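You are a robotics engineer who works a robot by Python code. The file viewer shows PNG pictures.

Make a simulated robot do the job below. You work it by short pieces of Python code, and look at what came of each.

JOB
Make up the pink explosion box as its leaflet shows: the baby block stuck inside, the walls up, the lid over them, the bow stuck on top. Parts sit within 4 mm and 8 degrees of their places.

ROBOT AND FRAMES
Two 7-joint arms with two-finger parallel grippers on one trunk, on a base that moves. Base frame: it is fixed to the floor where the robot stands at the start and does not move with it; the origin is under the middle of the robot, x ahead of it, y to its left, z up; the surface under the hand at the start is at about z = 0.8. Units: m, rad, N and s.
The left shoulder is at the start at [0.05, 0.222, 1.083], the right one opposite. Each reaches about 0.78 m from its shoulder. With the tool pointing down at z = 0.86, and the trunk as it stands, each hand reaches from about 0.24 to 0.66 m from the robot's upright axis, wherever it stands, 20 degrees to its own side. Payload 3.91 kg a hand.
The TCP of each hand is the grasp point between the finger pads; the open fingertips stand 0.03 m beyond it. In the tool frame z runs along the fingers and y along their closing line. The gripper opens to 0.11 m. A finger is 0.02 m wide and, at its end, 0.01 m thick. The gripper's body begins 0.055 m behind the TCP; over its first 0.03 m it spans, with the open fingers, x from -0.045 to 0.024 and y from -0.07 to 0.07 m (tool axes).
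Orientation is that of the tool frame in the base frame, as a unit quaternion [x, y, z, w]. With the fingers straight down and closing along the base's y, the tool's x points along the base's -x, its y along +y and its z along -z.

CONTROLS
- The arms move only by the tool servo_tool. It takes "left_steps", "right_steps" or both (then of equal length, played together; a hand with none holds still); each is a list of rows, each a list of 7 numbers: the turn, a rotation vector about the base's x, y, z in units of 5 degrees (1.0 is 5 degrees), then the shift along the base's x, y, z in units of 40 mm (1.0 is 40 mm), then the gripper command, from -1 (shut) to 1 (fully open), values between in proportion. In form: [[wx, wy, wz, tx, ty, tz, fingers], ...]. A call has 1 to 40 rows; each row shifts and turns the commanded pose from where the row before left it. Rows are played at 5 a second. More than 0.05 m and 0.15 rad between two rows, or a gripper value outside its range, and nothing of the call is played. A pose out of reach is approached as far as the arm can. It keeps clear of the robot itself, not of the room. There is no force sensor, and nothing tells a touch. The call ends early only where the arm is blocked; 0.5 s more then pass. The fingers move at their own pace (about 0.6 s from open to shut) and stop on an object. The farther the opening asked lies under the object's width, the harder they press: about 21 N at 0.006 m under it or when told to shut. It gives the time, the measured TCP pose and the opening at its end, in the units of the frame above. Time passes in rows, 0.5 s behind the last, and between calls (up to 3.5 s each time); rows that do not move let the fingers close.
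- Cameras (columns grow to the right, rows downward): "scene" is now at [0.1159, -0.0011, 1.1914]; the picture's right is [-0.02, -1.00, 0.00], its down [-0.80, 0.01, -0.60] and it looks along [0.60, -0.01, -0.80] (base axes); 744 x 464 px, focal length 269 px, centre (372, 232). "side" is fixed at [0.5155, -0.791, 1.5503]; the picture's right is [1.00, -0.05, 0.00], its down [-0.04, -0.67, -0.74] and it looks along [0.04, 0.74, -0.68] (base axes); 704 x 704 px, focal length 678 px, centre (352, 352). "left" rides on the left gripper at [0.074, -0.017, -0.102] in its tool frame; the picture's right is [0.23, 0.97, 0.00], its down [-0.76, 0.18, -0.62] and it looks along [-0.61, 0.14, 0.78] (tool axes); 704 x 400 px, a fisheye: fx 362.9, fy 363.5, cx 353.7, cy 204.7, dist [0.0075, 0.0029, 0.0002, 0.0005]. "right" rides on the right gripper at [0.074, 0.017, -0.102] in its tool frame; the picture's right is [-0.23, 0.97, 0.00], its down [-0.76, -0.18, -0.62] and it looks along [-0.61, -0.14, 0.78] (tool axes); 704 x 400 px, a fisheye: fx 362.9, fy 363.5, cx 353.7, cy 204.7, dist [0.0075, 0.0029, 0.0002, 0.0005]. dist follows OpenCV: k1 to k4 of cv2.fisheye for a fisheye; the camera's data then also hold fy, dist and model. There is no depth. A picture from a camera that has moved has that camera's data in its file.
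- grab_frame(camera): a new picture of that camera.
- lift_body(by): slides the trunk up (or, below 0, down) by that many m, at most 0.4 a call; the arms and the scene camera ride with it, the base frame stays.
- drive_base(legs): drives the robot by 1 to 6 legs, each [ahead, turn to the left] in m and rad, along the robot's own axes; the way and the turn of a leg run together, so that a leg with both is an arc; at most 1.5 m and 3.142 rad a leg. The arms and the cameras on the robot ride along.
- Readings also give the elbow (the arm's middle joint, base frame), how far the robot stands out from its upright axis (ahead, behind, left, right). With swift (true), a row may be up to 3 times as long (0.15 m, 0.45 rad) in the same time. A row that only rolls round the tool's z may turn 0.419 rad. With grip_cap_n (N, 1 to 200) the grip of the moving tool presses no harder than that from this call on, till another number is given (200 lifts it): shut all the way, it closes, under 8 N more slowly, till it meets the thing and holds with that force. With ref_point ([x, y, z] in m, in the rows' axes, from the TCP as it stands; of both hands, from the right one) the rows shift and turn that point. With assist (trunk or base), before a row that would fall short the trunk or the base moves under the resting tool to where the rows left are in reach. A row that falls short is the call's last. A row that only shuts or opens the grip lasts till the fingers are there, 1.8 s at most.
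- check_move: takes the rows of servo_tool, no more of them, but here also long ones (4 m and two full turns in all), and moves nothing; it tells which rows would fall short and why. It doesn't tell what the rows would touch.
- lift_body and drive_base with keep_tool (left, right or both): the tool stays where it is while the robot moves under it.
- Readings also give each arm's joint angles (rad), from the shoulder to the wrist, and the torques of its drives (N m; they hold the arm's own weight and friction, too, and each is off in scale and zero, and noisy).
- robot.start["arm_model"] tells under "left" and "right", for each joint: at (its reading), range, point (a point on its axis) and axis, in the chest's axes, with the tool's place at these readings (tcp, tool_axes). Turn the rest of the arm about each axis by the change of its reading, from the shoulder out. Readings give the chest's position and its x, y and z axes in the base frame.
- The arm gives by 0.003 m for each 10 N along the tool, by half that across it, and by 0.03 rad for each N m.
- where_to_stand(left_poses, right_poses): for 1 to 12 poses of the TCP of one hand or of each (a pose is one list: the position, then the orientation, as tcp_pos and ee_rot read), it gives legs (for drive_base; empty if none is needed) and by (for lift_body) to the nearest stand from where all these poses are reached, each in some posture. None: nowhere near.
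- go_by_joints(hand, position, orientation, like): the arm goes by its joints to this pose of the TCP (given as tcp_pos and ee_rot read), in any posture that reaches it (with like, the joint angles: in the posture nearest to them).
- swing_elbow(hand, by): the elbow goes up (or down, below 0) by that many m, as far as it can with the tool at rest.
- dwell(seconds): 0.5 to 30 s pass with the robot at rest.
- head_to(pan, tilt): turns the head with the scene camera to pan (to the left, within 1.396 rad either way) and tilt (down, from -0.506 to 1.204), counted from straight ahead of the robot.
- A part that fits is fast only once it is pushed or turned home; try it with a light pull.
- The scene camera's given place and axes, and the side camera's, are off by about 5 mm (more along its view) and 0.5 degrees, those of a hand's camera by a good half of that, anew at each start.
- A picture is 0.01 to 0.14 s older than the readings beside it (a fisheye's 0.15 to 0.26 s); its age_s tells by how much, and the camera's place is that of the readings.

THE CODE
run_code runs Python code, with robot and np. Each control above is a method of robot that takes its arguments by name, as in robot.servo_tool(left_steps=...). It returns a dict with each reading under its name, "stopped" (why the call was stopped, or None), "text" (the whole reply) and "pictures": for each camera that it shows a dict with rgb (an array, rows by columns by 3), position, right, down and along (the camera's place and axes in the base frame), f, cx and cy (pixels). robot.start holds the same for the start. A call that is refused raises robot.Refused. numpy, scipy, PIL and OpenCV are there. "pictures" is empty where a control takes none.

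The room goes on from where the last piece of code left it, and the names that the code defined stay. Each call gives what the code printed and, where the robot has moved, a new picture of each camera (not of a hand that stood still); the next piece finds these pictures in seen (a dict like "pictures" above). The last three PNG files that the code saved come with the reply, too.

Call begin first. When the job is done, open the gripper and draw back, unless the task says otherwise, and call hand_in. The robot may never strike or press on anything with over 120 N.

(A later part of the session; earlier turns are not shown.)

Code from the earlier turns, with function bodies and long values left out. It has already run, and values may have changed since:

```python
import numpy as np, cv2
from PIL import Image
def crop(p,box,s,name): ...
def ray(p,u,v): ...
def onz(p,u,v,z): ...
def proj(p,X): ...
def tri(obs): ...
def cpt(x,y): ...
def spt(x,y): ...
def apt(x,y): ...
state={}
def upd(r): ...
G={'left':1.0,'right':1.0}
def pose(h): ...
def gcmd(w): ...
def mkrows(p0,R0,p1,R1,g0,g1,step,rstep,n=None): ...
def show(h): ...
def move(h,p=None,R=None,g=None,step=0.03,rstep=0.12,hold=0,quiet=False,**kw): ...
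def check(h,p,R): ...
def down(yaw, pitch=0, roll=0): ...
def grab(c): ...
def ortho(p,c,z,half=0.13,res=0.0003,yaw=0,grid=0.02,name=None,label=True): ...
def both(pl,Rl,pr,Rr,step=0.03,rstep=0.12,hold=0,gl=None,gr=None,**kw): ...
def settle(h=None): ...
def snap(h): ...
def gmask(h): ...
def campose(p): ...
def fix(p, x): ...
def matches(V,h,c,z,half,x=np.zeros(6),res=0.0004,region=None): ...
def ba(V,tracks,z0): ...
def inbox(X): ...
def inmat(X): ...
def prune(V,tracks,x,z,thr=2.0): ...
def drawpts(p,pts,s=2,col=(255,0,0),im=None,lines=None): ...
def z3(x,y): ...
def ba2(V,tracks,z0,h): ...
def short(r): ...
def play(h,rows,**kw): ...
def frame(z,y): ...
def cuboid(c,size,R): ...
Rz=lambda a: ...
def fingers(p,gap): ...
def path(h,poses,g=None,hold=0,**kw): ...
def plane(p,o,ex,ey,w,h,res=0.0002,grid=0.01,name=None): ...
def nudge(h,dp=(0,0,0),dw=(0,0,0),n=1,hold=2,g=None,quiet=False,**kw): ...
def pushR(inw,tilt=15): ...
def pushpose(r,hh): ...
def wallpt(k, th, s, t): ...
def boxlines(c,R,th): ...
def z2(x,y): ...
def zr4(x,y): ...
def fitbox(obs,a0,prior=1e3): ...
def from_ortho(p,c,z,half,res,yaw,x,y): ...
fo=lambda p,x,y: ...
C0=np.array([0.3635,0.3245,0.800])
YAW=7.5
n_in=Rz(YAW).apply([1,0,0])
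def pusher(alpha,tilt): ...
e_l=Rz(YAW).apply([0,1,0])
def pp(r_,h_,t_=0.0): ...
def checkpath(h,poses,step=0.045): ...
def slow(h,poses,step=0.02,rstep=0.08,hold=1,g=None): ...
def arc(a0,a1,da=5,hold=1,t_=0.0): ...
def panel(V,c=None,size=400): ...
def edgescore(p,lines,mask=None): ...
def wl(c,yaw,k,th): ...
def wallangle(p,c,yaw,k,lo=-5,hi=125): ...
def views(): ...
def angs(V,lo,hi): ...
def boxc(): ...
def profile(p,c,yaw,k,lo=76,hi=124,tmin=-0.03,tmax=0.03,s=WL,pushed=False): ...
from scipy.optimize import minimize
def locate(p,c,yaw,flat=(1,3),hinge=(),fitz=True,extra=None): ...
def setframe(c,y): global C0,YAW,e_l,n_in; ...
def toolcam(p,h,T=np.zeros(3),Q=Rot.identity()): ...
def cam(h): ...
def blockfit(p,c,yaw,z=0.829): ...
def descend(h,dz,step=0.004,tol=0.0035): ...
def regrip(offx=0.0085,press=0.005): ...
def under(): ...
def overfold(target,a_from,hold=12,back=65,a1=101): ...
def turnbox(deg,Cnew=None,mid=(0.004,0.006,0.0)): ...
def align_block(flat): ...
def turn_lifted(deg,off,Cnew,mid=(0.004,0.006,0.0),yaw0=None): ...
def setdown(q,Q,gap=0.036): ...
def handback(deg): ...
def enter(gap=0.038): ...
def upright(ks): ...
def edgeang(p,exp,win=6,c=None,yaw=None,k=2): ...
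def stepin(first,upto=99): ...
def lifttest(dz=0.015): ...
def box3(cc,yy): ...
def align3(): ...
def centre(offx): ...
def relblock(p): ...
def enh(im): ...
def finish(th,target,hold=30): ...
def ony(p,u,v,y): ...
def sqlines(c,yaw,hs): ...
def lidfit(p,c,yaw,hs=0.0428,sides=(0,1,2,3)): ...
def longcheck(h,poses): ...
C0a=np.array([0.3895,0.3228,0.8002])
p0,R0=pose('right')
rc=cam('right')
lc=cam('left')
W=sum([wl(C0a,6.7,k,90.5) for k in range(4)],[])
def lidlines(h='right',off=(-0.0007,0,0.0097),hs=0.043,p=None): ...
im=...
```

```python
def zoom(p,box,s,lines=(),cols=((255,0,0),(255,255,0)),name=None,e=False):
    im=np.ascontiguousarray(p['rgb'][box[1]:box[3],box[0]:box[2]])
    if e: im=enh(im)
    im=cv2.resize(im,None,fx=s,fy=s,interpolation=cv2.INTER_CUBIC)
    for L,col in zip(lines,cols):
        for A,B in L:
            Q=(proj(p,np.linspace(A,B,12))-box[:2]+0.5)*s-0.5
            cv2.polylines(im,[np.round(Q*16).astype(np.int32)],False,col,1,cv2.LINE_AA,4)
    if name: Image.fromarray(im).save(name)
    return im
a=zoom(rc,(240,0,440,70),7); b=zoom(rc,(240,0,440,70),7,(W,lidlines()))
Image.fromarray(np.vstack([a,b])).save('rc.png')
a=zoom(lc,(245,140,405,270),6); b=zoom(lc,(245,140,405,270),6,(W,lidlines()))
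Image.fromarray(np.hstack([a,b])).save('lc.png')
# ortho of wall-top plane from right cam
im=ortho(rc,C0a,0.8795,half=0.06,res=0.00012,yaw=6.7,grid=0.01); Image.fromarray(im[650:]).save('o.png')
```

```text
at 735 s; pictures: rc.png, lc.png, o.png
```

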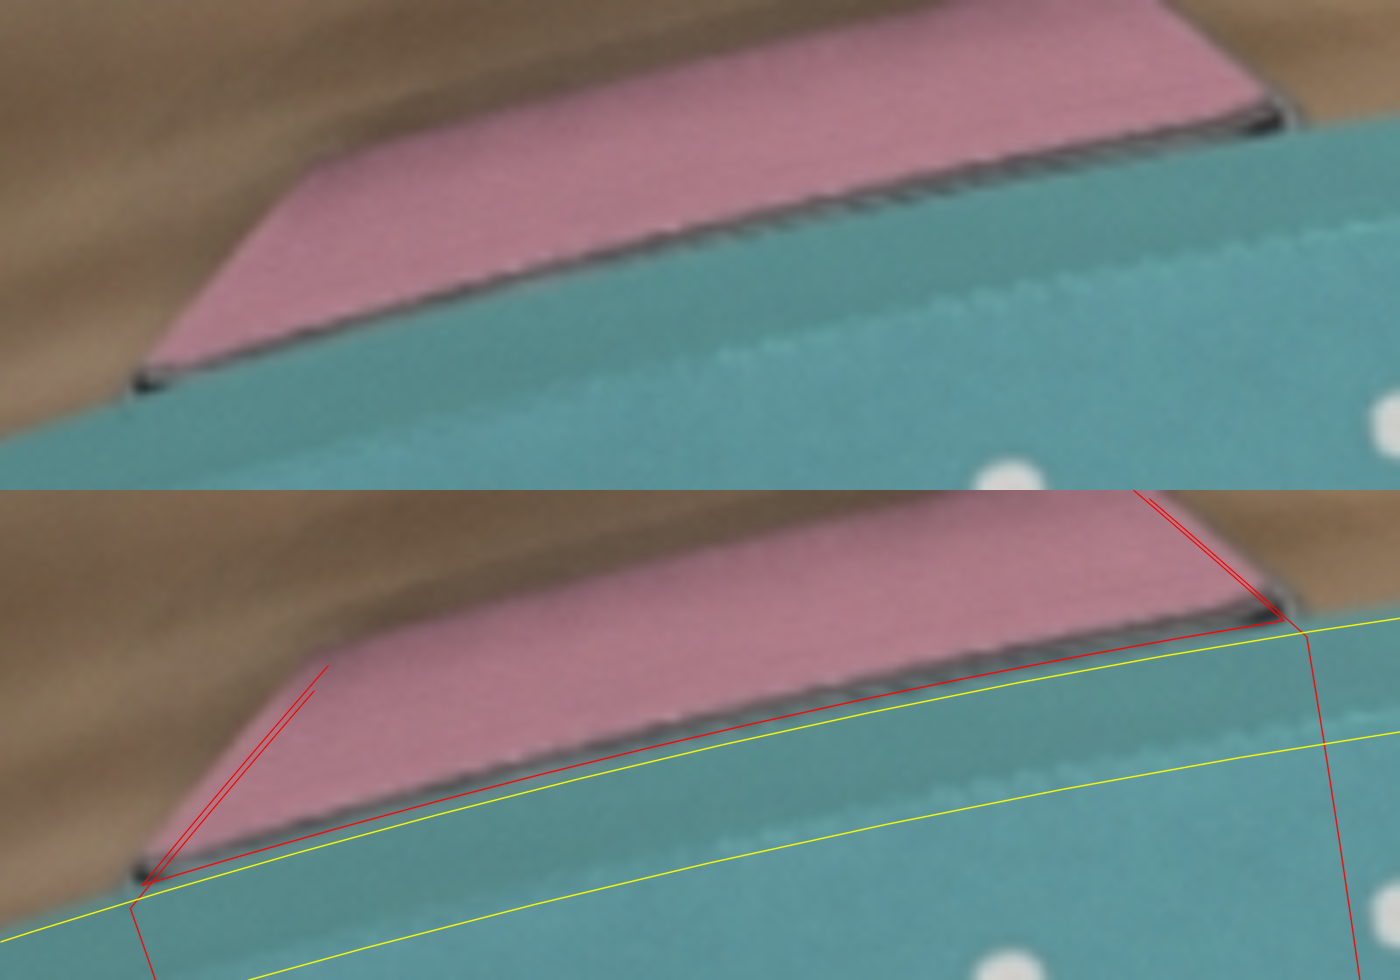

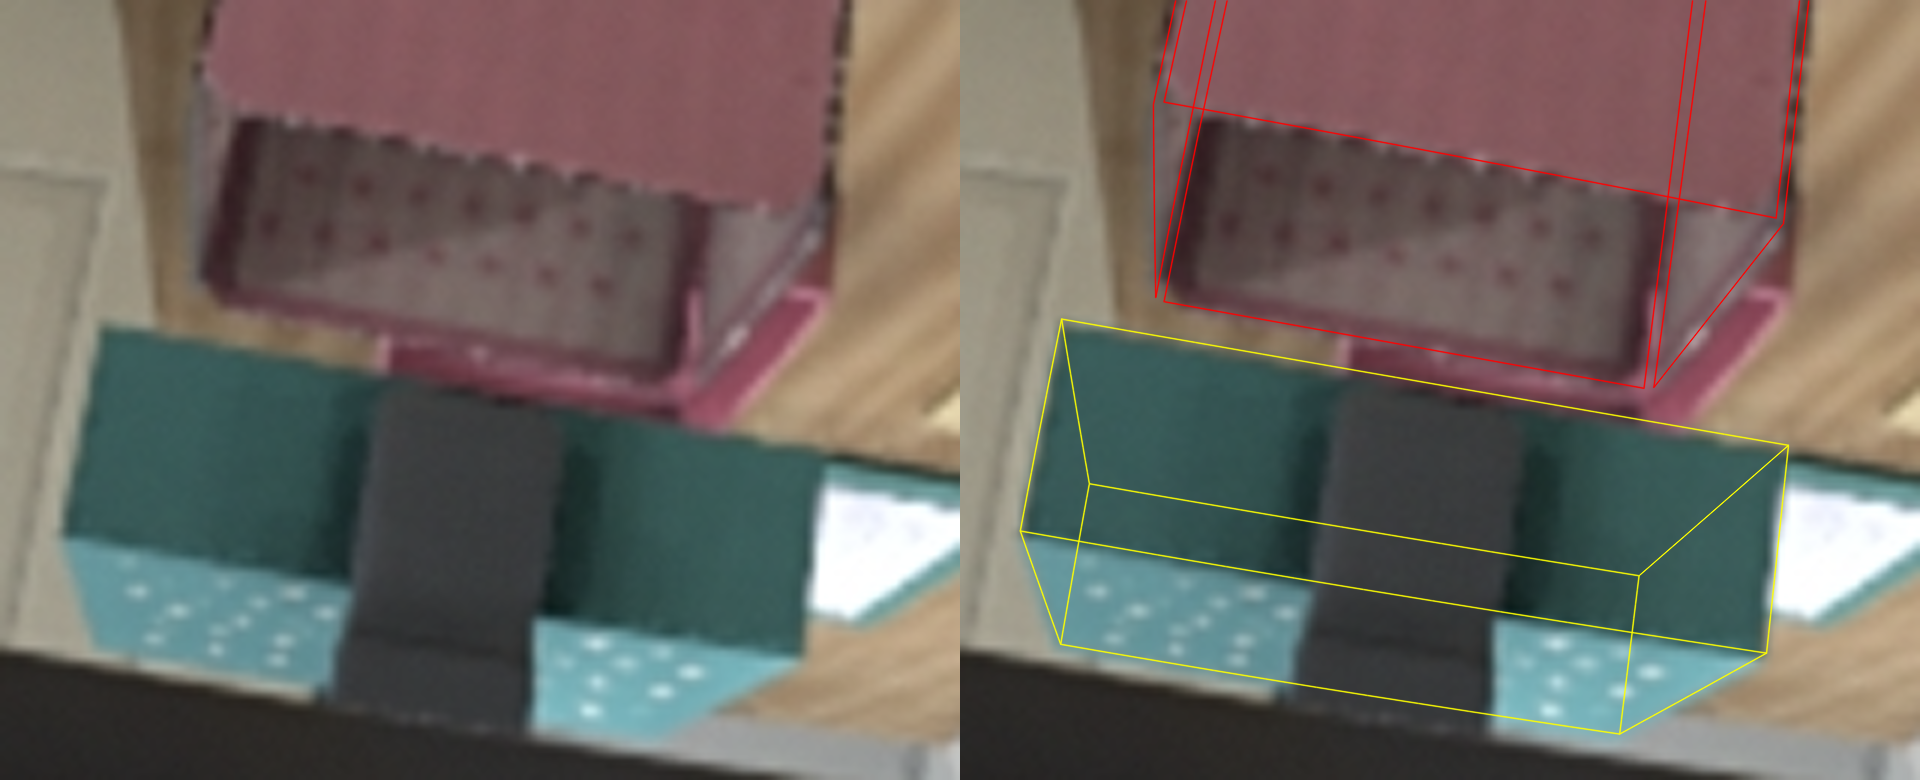

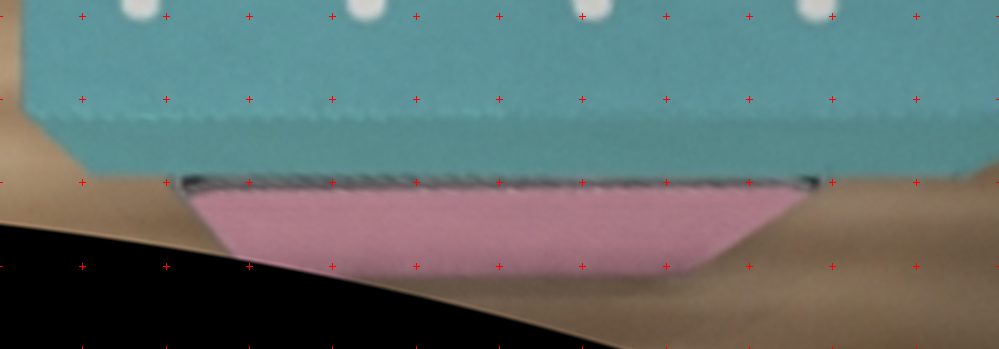

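```python
setframe(C0a,7.2)
d=0.0008*n_in+0.0007*e_l
P,R=pose('right'); w=np.degrees((down(7.3)*R.inv()).as_rotvec()); print(w)
nudge('right',d+[0,0,0.002],w,n=2,hold=3); settle()
rc=cam('right'); lc=cam('left')
def fitlid(p):
    P,R=p['tcp'],p['R']
    def L(a):
        off=np.array([-0.0007,0,0.0097])+np.array(a[:3])*1e-3; hs=0.043; Q=Rz(a[3])
        q=lambda z:[P+R.apply(off+Q.apply([s*hs,t*hs,z])) for s,t in((1,1),(1,-1),(-1,-1),(-1,1))]
        t,b=q(0),q(0.025)
        return [(b[0],b[1]),(t[1],t[2]),(t[3],t[0]),(t[0],b[0]),(t[1],b[1])]
    s=minimize(lambda a:-edgescore(p,L(a)),[0.5,0,0,0],method='Nelder-Mead',options=dict(initial_simplex=np.array([0.5,0,0,0])+np.vstack([np.zeros(4),np.eye(4)*0.4]),xatol=0.02,fatol=0.2))
    return s.x,L(s.x)
a,L=fitlid(rc); print('lid in tool, delta mm',a)
im1=ortho(rc,C0,0.8795,half=0.06,res=0.00012,yaw=YAW,grid=0.01)[750:]
P,R=rc['tcp'],rc['R']; zr=(P+R.apply([0.043,0,0.0347+a[2]*1e-3]))[2]
im2=ortho(rc,C0,zr,half=0.06,res=0.00012,yaw=YAW,grid=0.01)[750:]
im3=ortho(rc,C0,zr+0.025,half=0.06,res=0.00012,yaw=YAW,grid=0.01)[750:]
Image.fromarray(np.vstack([im1,im2,im3])).save('o.png')
zoom(rc,(190,0,500,280),4,(L,),name='rc.png');
```

```text
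[-0.3213 -0.3651  0.6478]
right p [0.3893 0.3222 0.9465] z [ 0.0001 -0.002  -1.    ] y [-0.1238  0.9923 -0.002 ] gap 0.0858 stop None
lid in tool, delta mm [ 0.6791 -0.0641 -0.0956 -0.1272]
at 737 s; pictures: scene, side, o.png, rc.png
```

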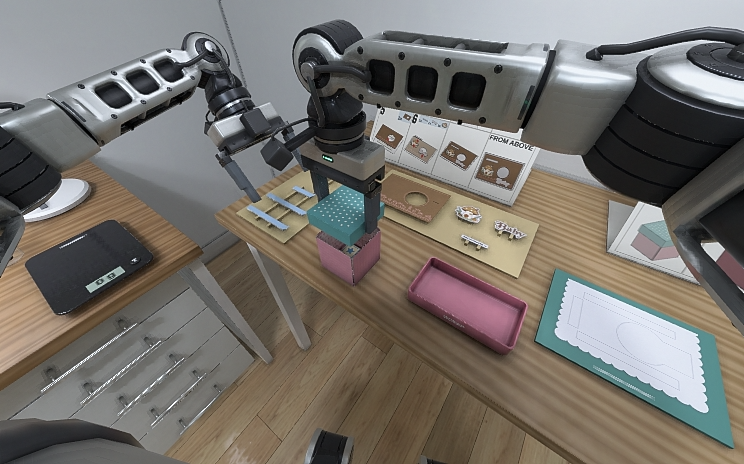

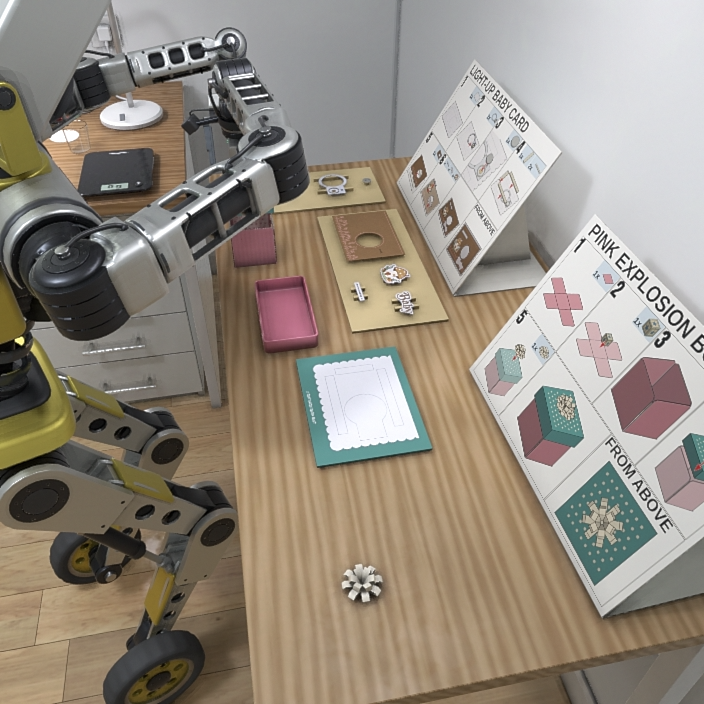

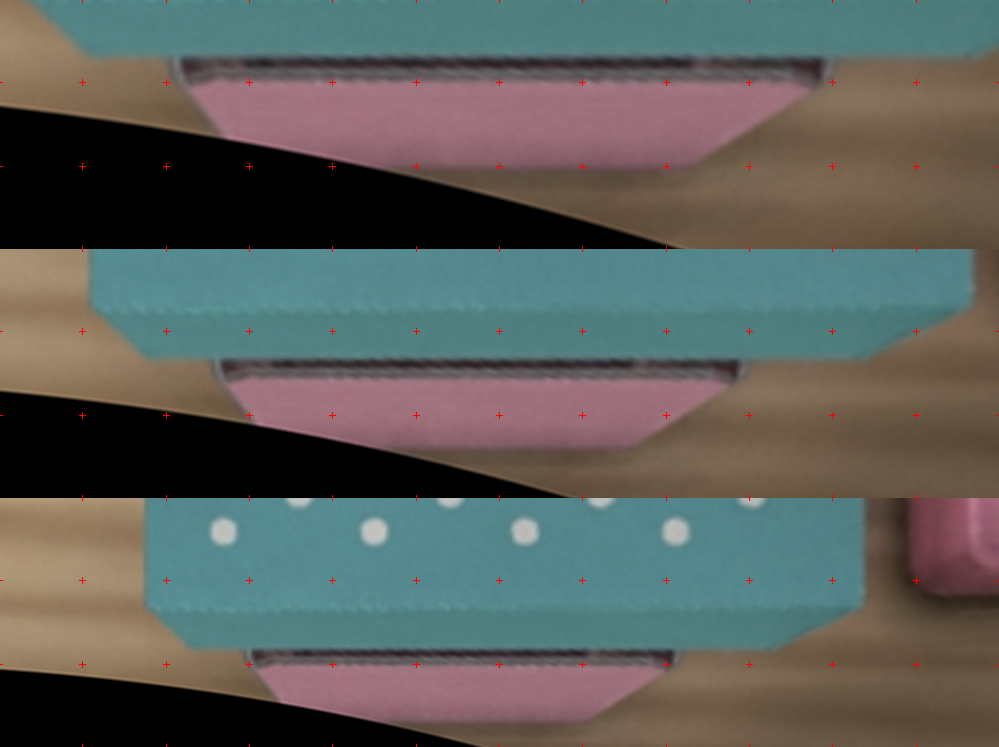

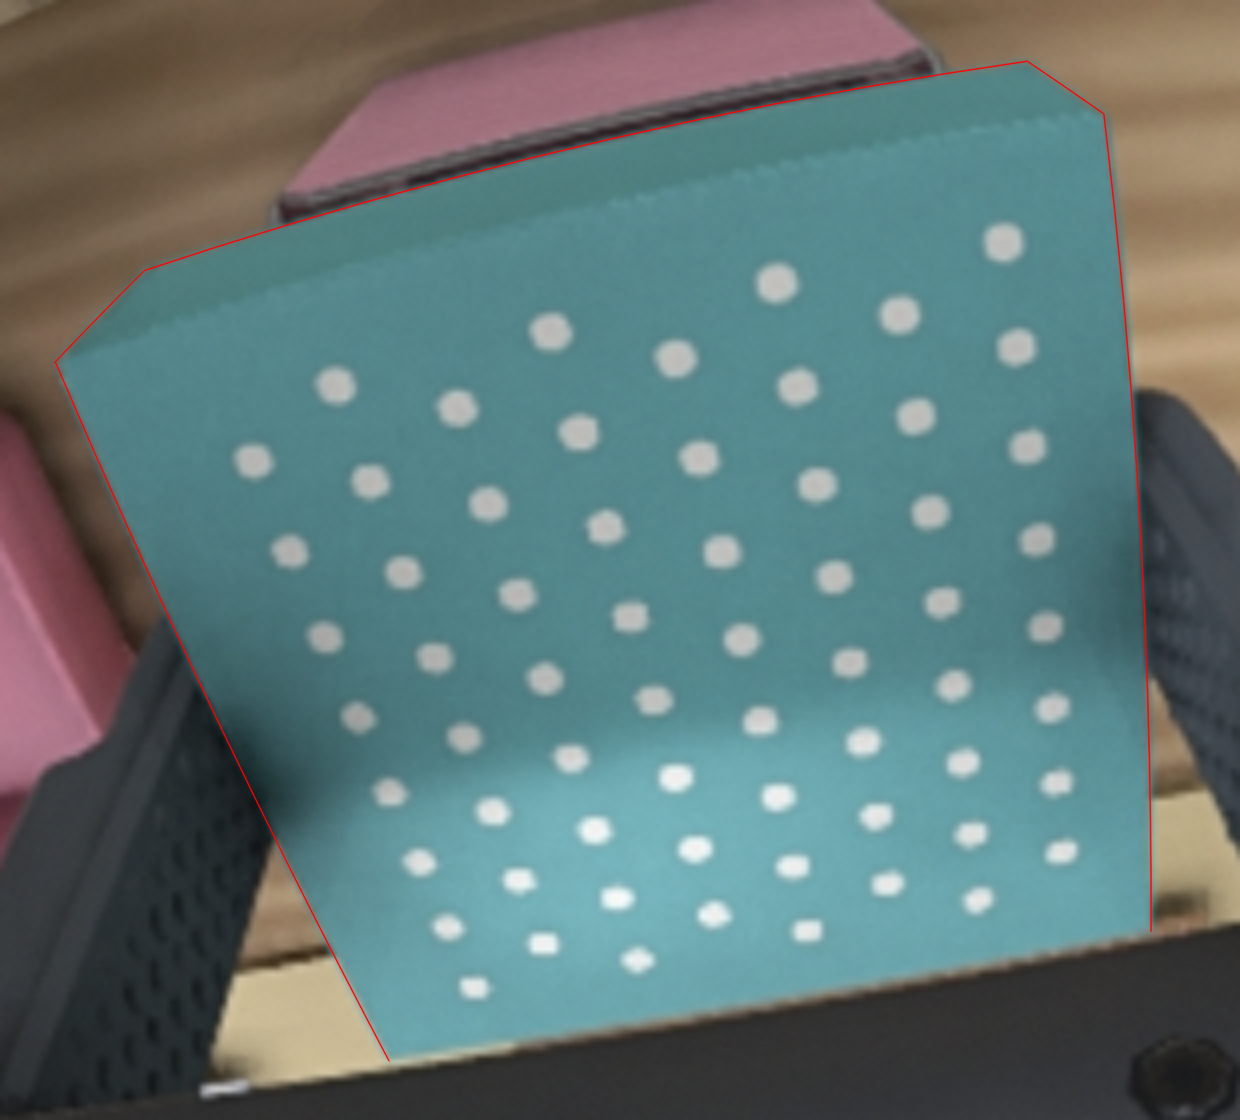

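```python
Pref=pose('right')[0]+0.0002*n_in+0.0002*e_l; print(Pref)
nudge('right',np.array([0,0,-0.0275])+0.0002*n_in+0.0002*e_l,n=7,hold=3); settle()
rc=cam('right'); lc=cam('left'); show('right')
W=sum([wl(C0,YAW,k,90.3) for k in range(4)],[])
LO=(0,0,0.0096)
a=zoom(lc,(255,130,405,230),6); b=zoom(lc,(255,130,405,230),6,(W,lidlines(off=LO)))
Image.fromarray(np.hstack([a,b])).save('lc.png')
a=zoom(rc,(200,0,480,110),5); b=zoom(rc,(200,0,480,110),5,(W,lidlines(off=LO)))
Image.fromarray(np.vstack([a,b])).save('rc.png')
print(state['right_joint torques'])
```

```text
[0.3895 0.3224 0.9464]
right p [0.3904 0.3228 0.9194] z [ 0.0001 -0.002  -1.    ] y [-0.1238  0.9923 -0.002 ] gap 0.0858 stop None
right p [0.3905 0.3228 0.9195] z [ 0.0001 -0.002  -1.    ] y [-0.1238  0.9923 -0.002 ] gap 0.0858 stop None
[13.56, 2.82, 5.95, -1.35, -0.15, 0.06, -0.13]
at 739 s; pictures: scene, right, side, lc.png, rc.png
```

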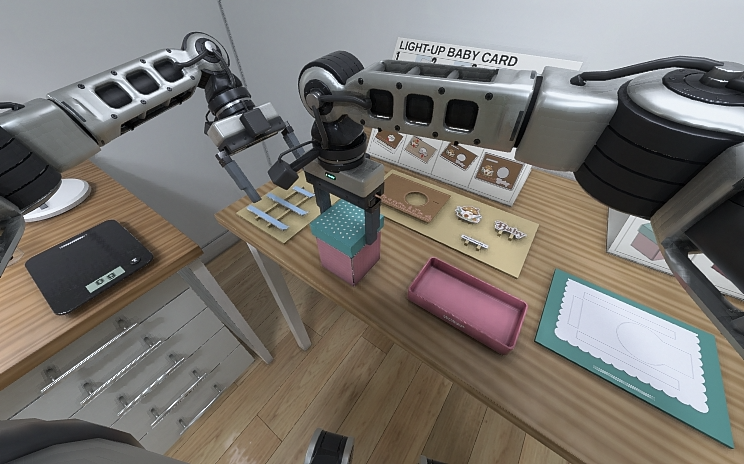

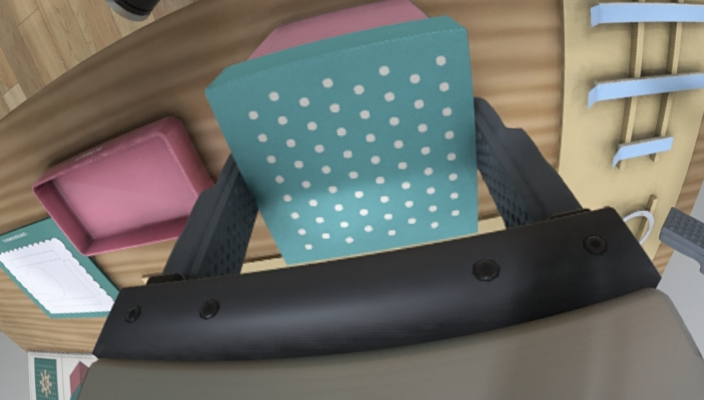

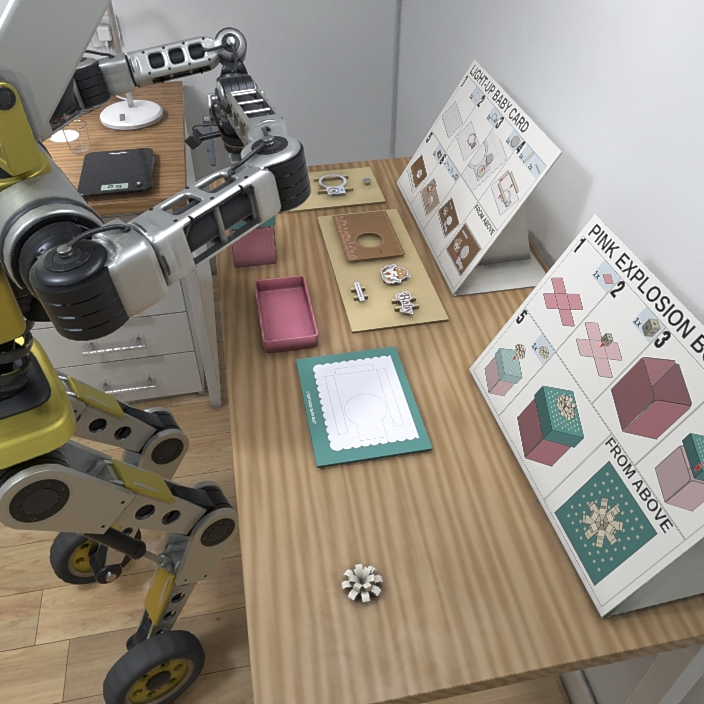

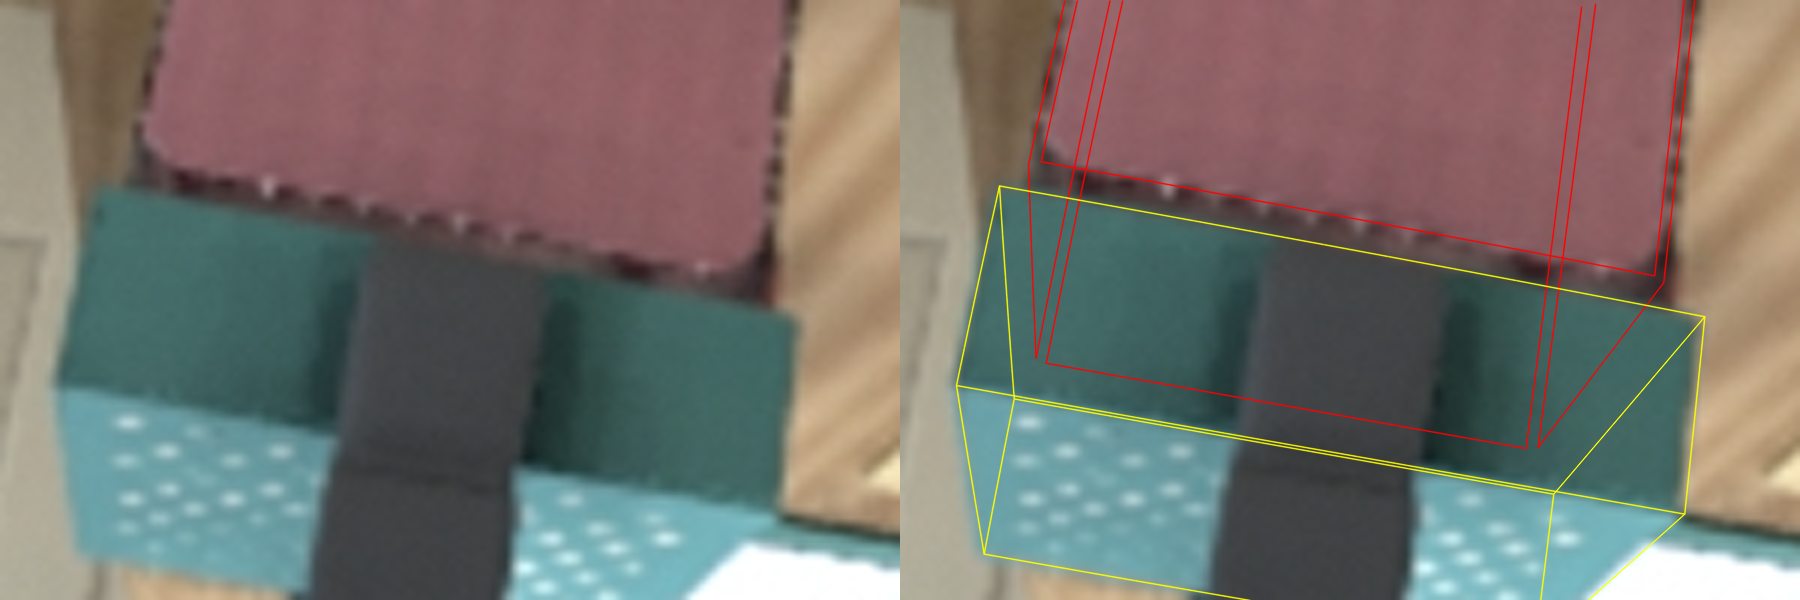

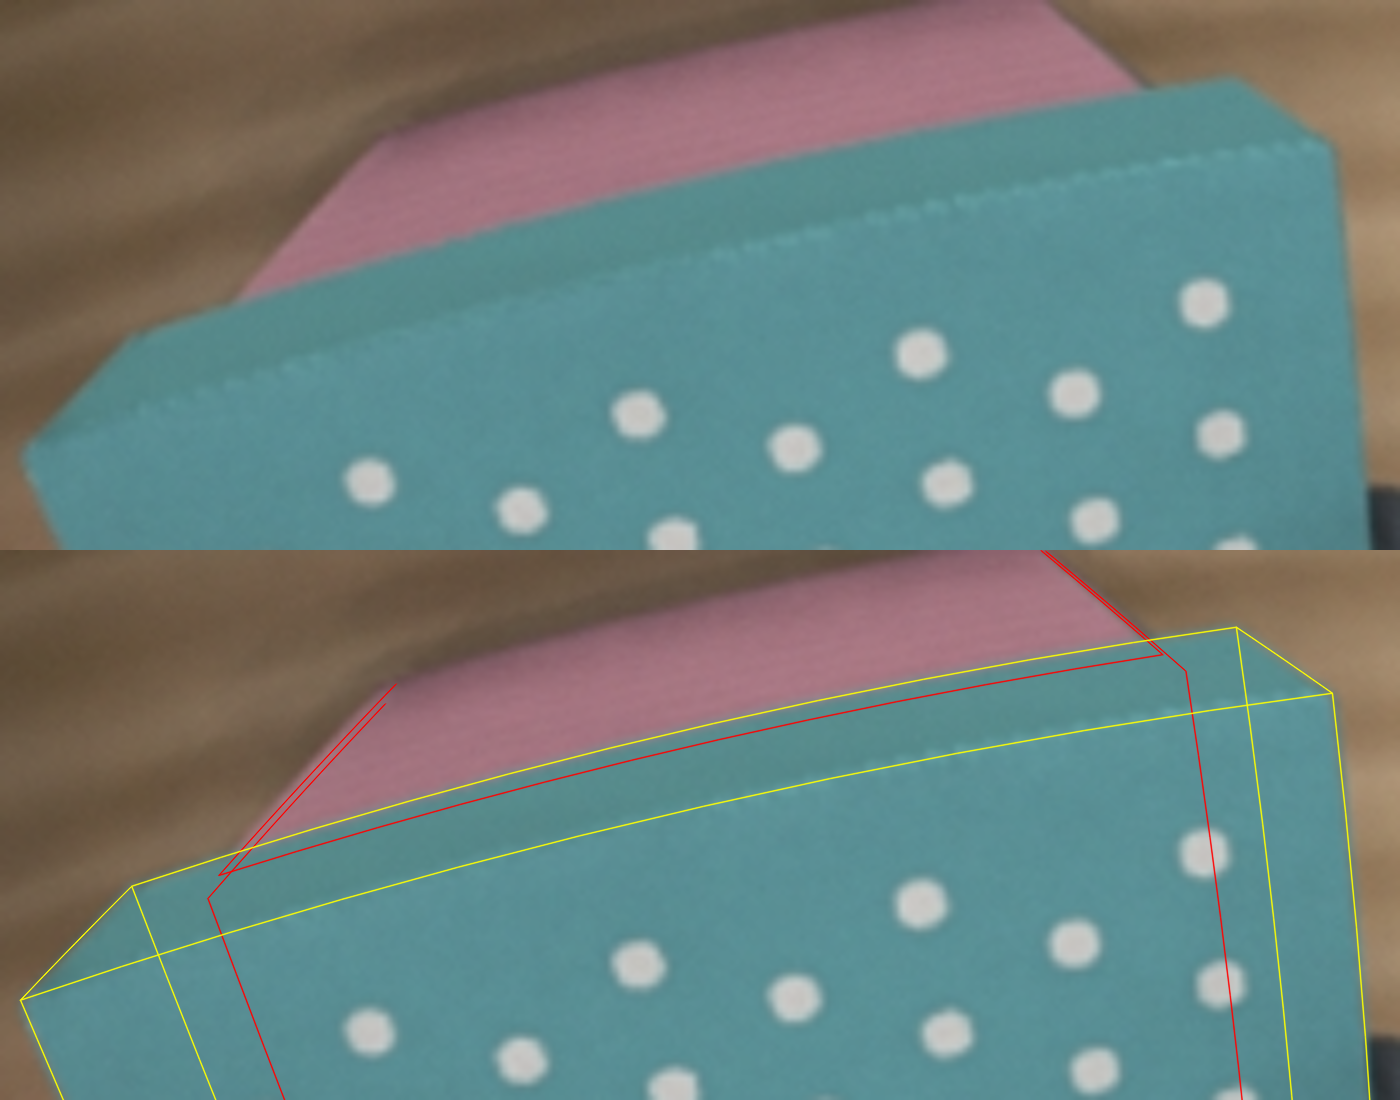

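```python
z0=pose('right')[0][2]
for i in range(7):
    nudge('right',(0,0,-0.002),hold=2,quiet=True)
    P=pose('right')[0]; lag=P[2]-(z0-0.002*(i+1)); print(P,round(lag*1e3,1),state['right_joint torques'])
    if lag>0.0022: print('contact'); break
settle(); rc=cam('right'); lc=cam('left')
a=zoom(lc,(255,60,405,230),5); b=zoom(lc,(255,60,405,230),5,(W,lidlines(off=LO)))
Image.fromarray(np.hstack([a,b])).save('lc.png')
```

```text
[0.3895 0.3235 0.9169] -0.6 [13.0, 2.95, 5.81, -1.08, -0.23, -0.04, -0.14]
[0.3904 0.3227 0.9156] 0.1 [13.21, 2.62, 6.01, -1.42, -0.17, 0.08, -0.11]
[0.3902 0.3219 0.9123] -1.2 [13.5, 2.75, 5.83, -1.41, -0.18, 0.12, -0.09]
[0.3906 0.3226 0.9107] -0.8 [13.57, 2.54, 5.84, -1.33, -0.15, 0.11, -0.1]
[0.3898 0.3226 0.9091] -0.4 [13.47, 2.49, 5.97, -1.13, -0.13, 0.08, -0.09]
[0.389  0.3237 0.9071] -0.4 [13.09, 2.65, 5.96, -1.16, -0.23, -0.03, -0.08]
[0.3897 0.3236 0.906 ] 0.5 [13.46, 2.83, 6.15, -1.16, -0.16, 0.08, -0.14]
at 745 s; pictures: scene, right, side, lc.png
```

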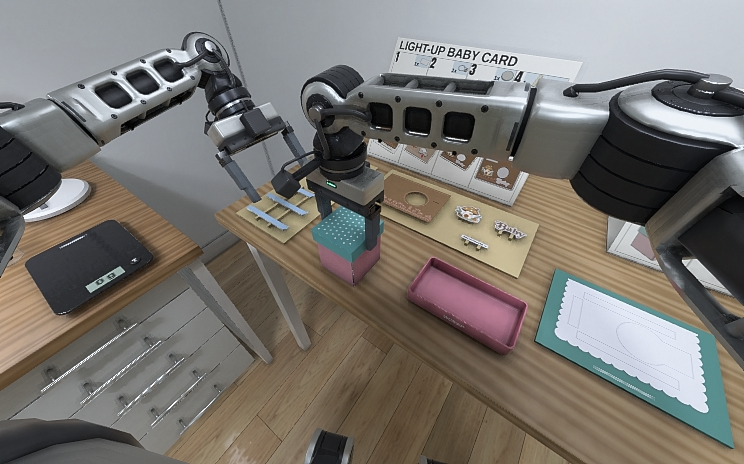

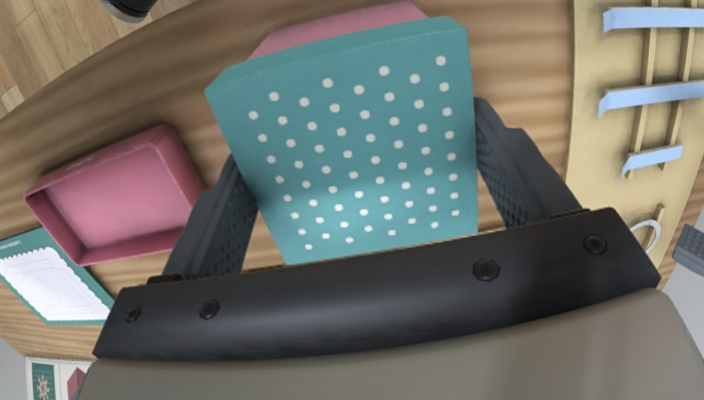

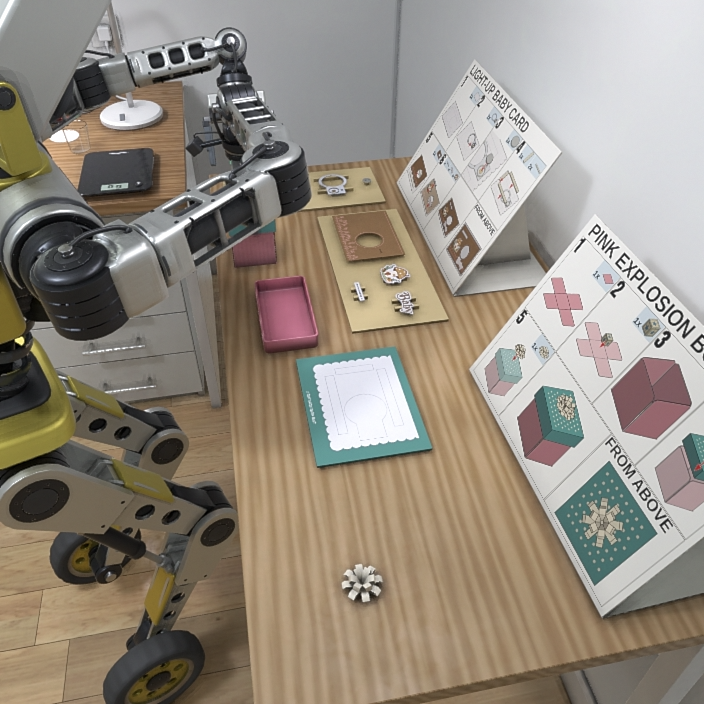

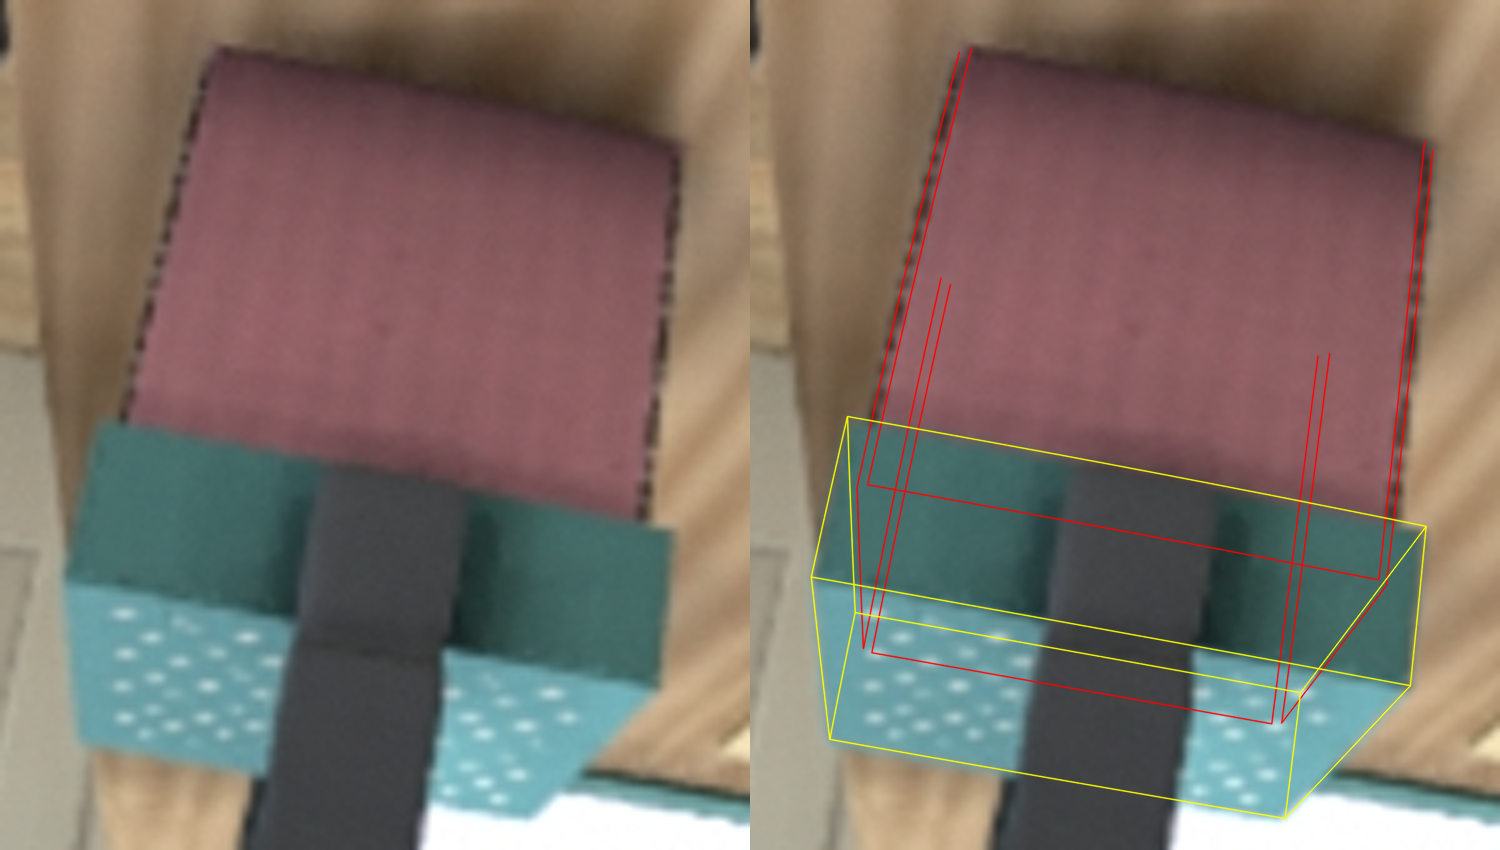

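```python
zc=z0-0.014-0.0004
nudge('right',(0,0,-0.009),n=4,hold=2); zc-=0.009
for i in range(9):
    nudge('right',(0,0,-0.0015),hold=2,quiet=True); zc-=0.0015
    P=pose('right')[0]; lag=P[2]-zc; T=state['right_joint torques']; print(P,round(zc,4),round(lag*1e3,1),T)
    if lag>0.0032 or T[0]<10.3: print('contact'); break
upd(robot.dwell(seconds=1.0)); rc=cam('right'); lc=cam('left'); show('right'); print(state['right_joint torques'])
a=zoom(lc,(255,60,405,230),5); b=zoom(lc,(255,60,405,230),5,(W,lidlines(off=LO)))
Image.fromarray(np.hstack([a,b])).save('lc.png'); print(fitlid(rc)[0])
```

```text
right p [0.391  0.3221 0.8967] z [ 0.0001 -0.002  -1.    ] y [-0.1238  0.9923 -0.002 ] gap 0.0858 stop None
[0.3905 0.3221 0.8947] 0.8946 0.1 [13.13, 2.34, 6.07, -1.2, -0.16, 0.09, -0.1]
[0.3903 0.3228 0.8941] 0.8931 1.0 [13.22, 2.96, 6.07, -1.25, -0.19, 0.03, -0.12]
[0.392  0.3227 0.8912] 0.8916 -0.4 [13.47, 2.44, 6.05, -1.14, -0.14, 0.09, -0.14]
[0.39   0.3238 0.8904] 0.8901 0.3 [13.25, 2.24, 5.85, -1.33, -0.16, 0.08, -0.11]
[0.3897 0.3212 0.8891] 0.8886 0.5 [12.64, 2.76, 5.35, -0.77, -0.19, -0.02, -0.08]
[0.3896 0.3212 0.8891] 0.8871 2.0 [11.84, 2.23, 4.48, -1.02, -0.16, 0.01, -0.09]
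[0.3896 0.3213 0.889 ] 0.8856 3.4 [10.32, 1.84, 3.77, -0.95, -0.15, -0.05, -0.06]
contact
right p [0.3896 0.3214 0.889 ] z [ 0.002   0.0001 -1.    ] y [-0.1238  0.9923 -0.0001] gap 0.0858 stop None
[10.35, 2.38, 3.95, -1.06, -0.14, -0.02, -0.12]
[ 0.6929 -0.0564 -0.1481 -0.1611]
at 752 s; pictures: scene, right, side, lc.png
```

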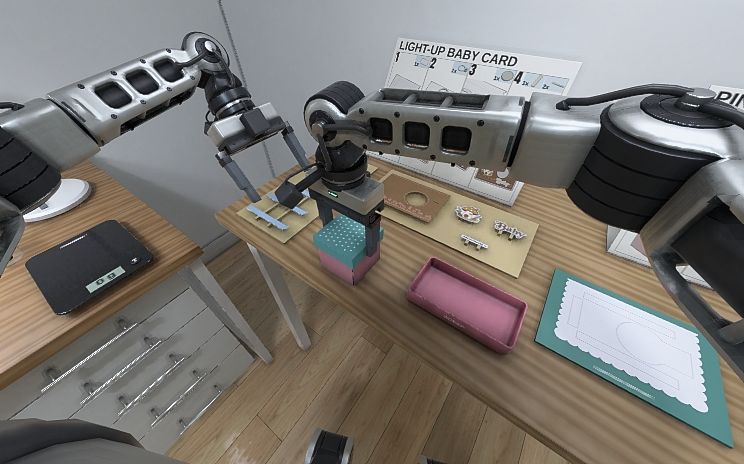

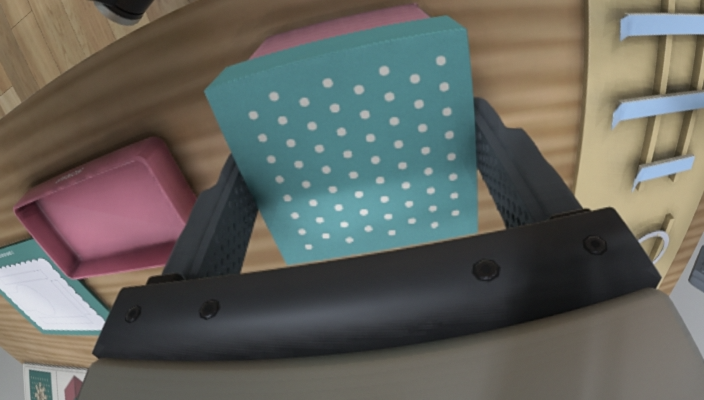

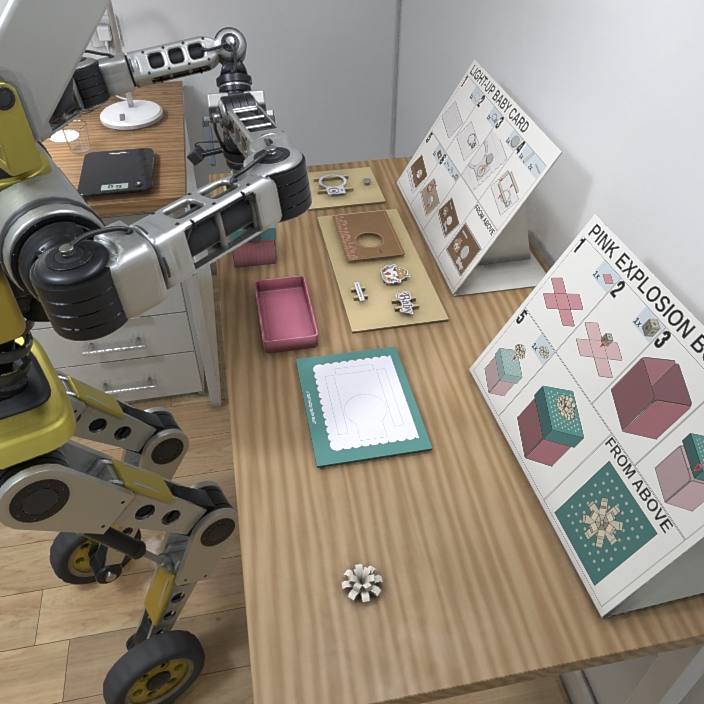

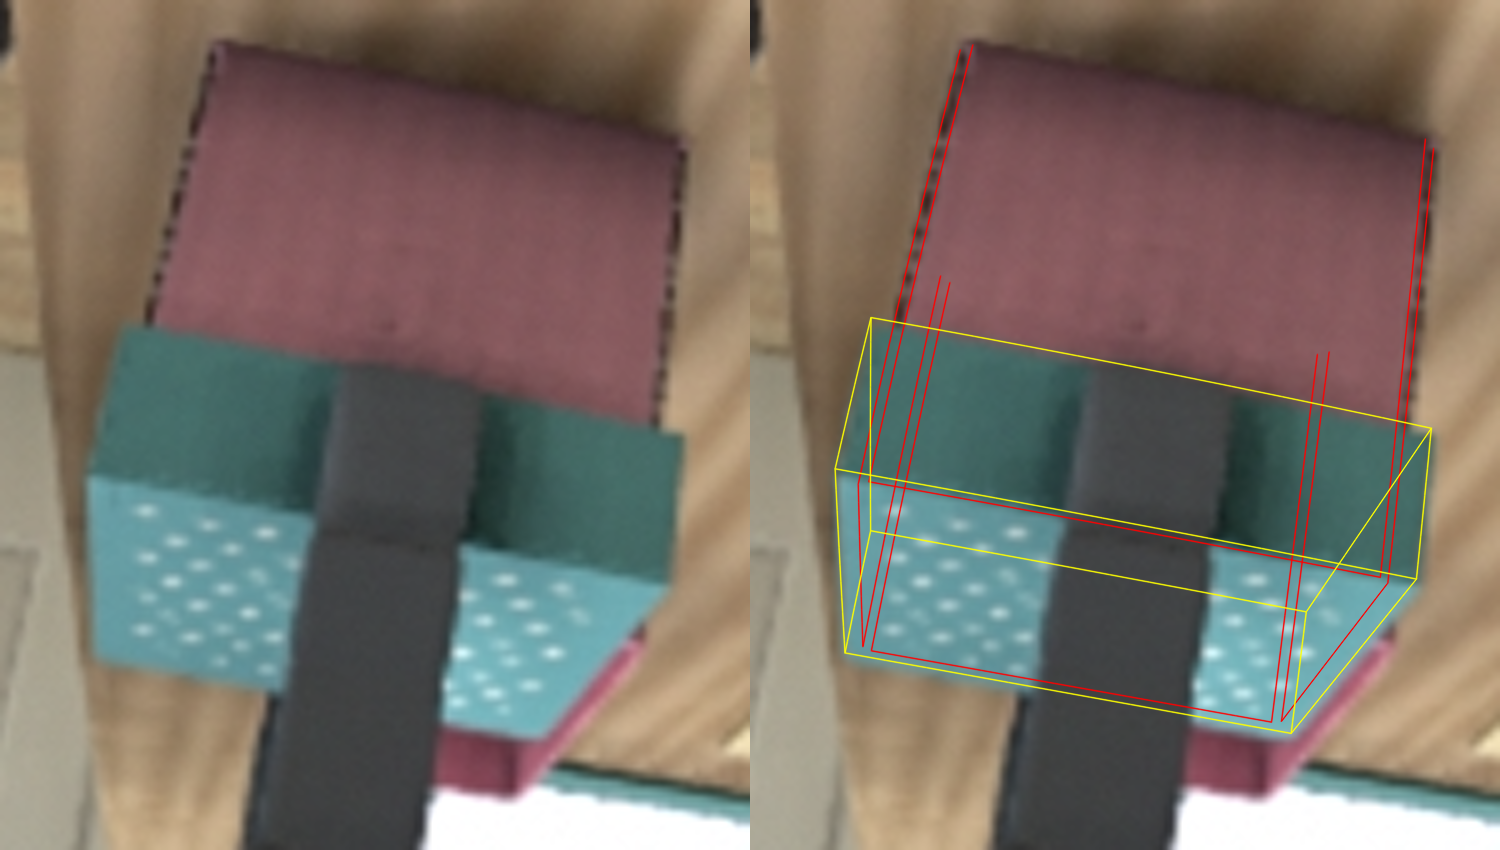

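```python
lc0=lc
nudge('right',(0,0,0.0075),n=8,hold=3); settle(); show('right'); lc=cam('left'); print(state['right_joint torques'])
a=zoom(lc0,(255,60,405,230),5); b=zoom(lc,(255,60,405,230),5)
Image.fromarray(np.hstack([a,b])).save('lc.png')
```

```text
right p [0.3908 0.3233 0.8932] z [ 0.0001 -0.002  -1.    ] y [-0.1238  0.9923 -0.002 ] gap 0.0858 stop None
right p [0.3908 0.3233 0.8931] z [ 0.0001 -0.002  -1.    ] y [-0.1238  0.9923 -0.002 ] gap 0.0858 stop None
[13.47, 2.51, 5.97, -1.22, -0.17, 0.06, -0.1]
at 755 s; pictures: scene, right, side, lc.png
```

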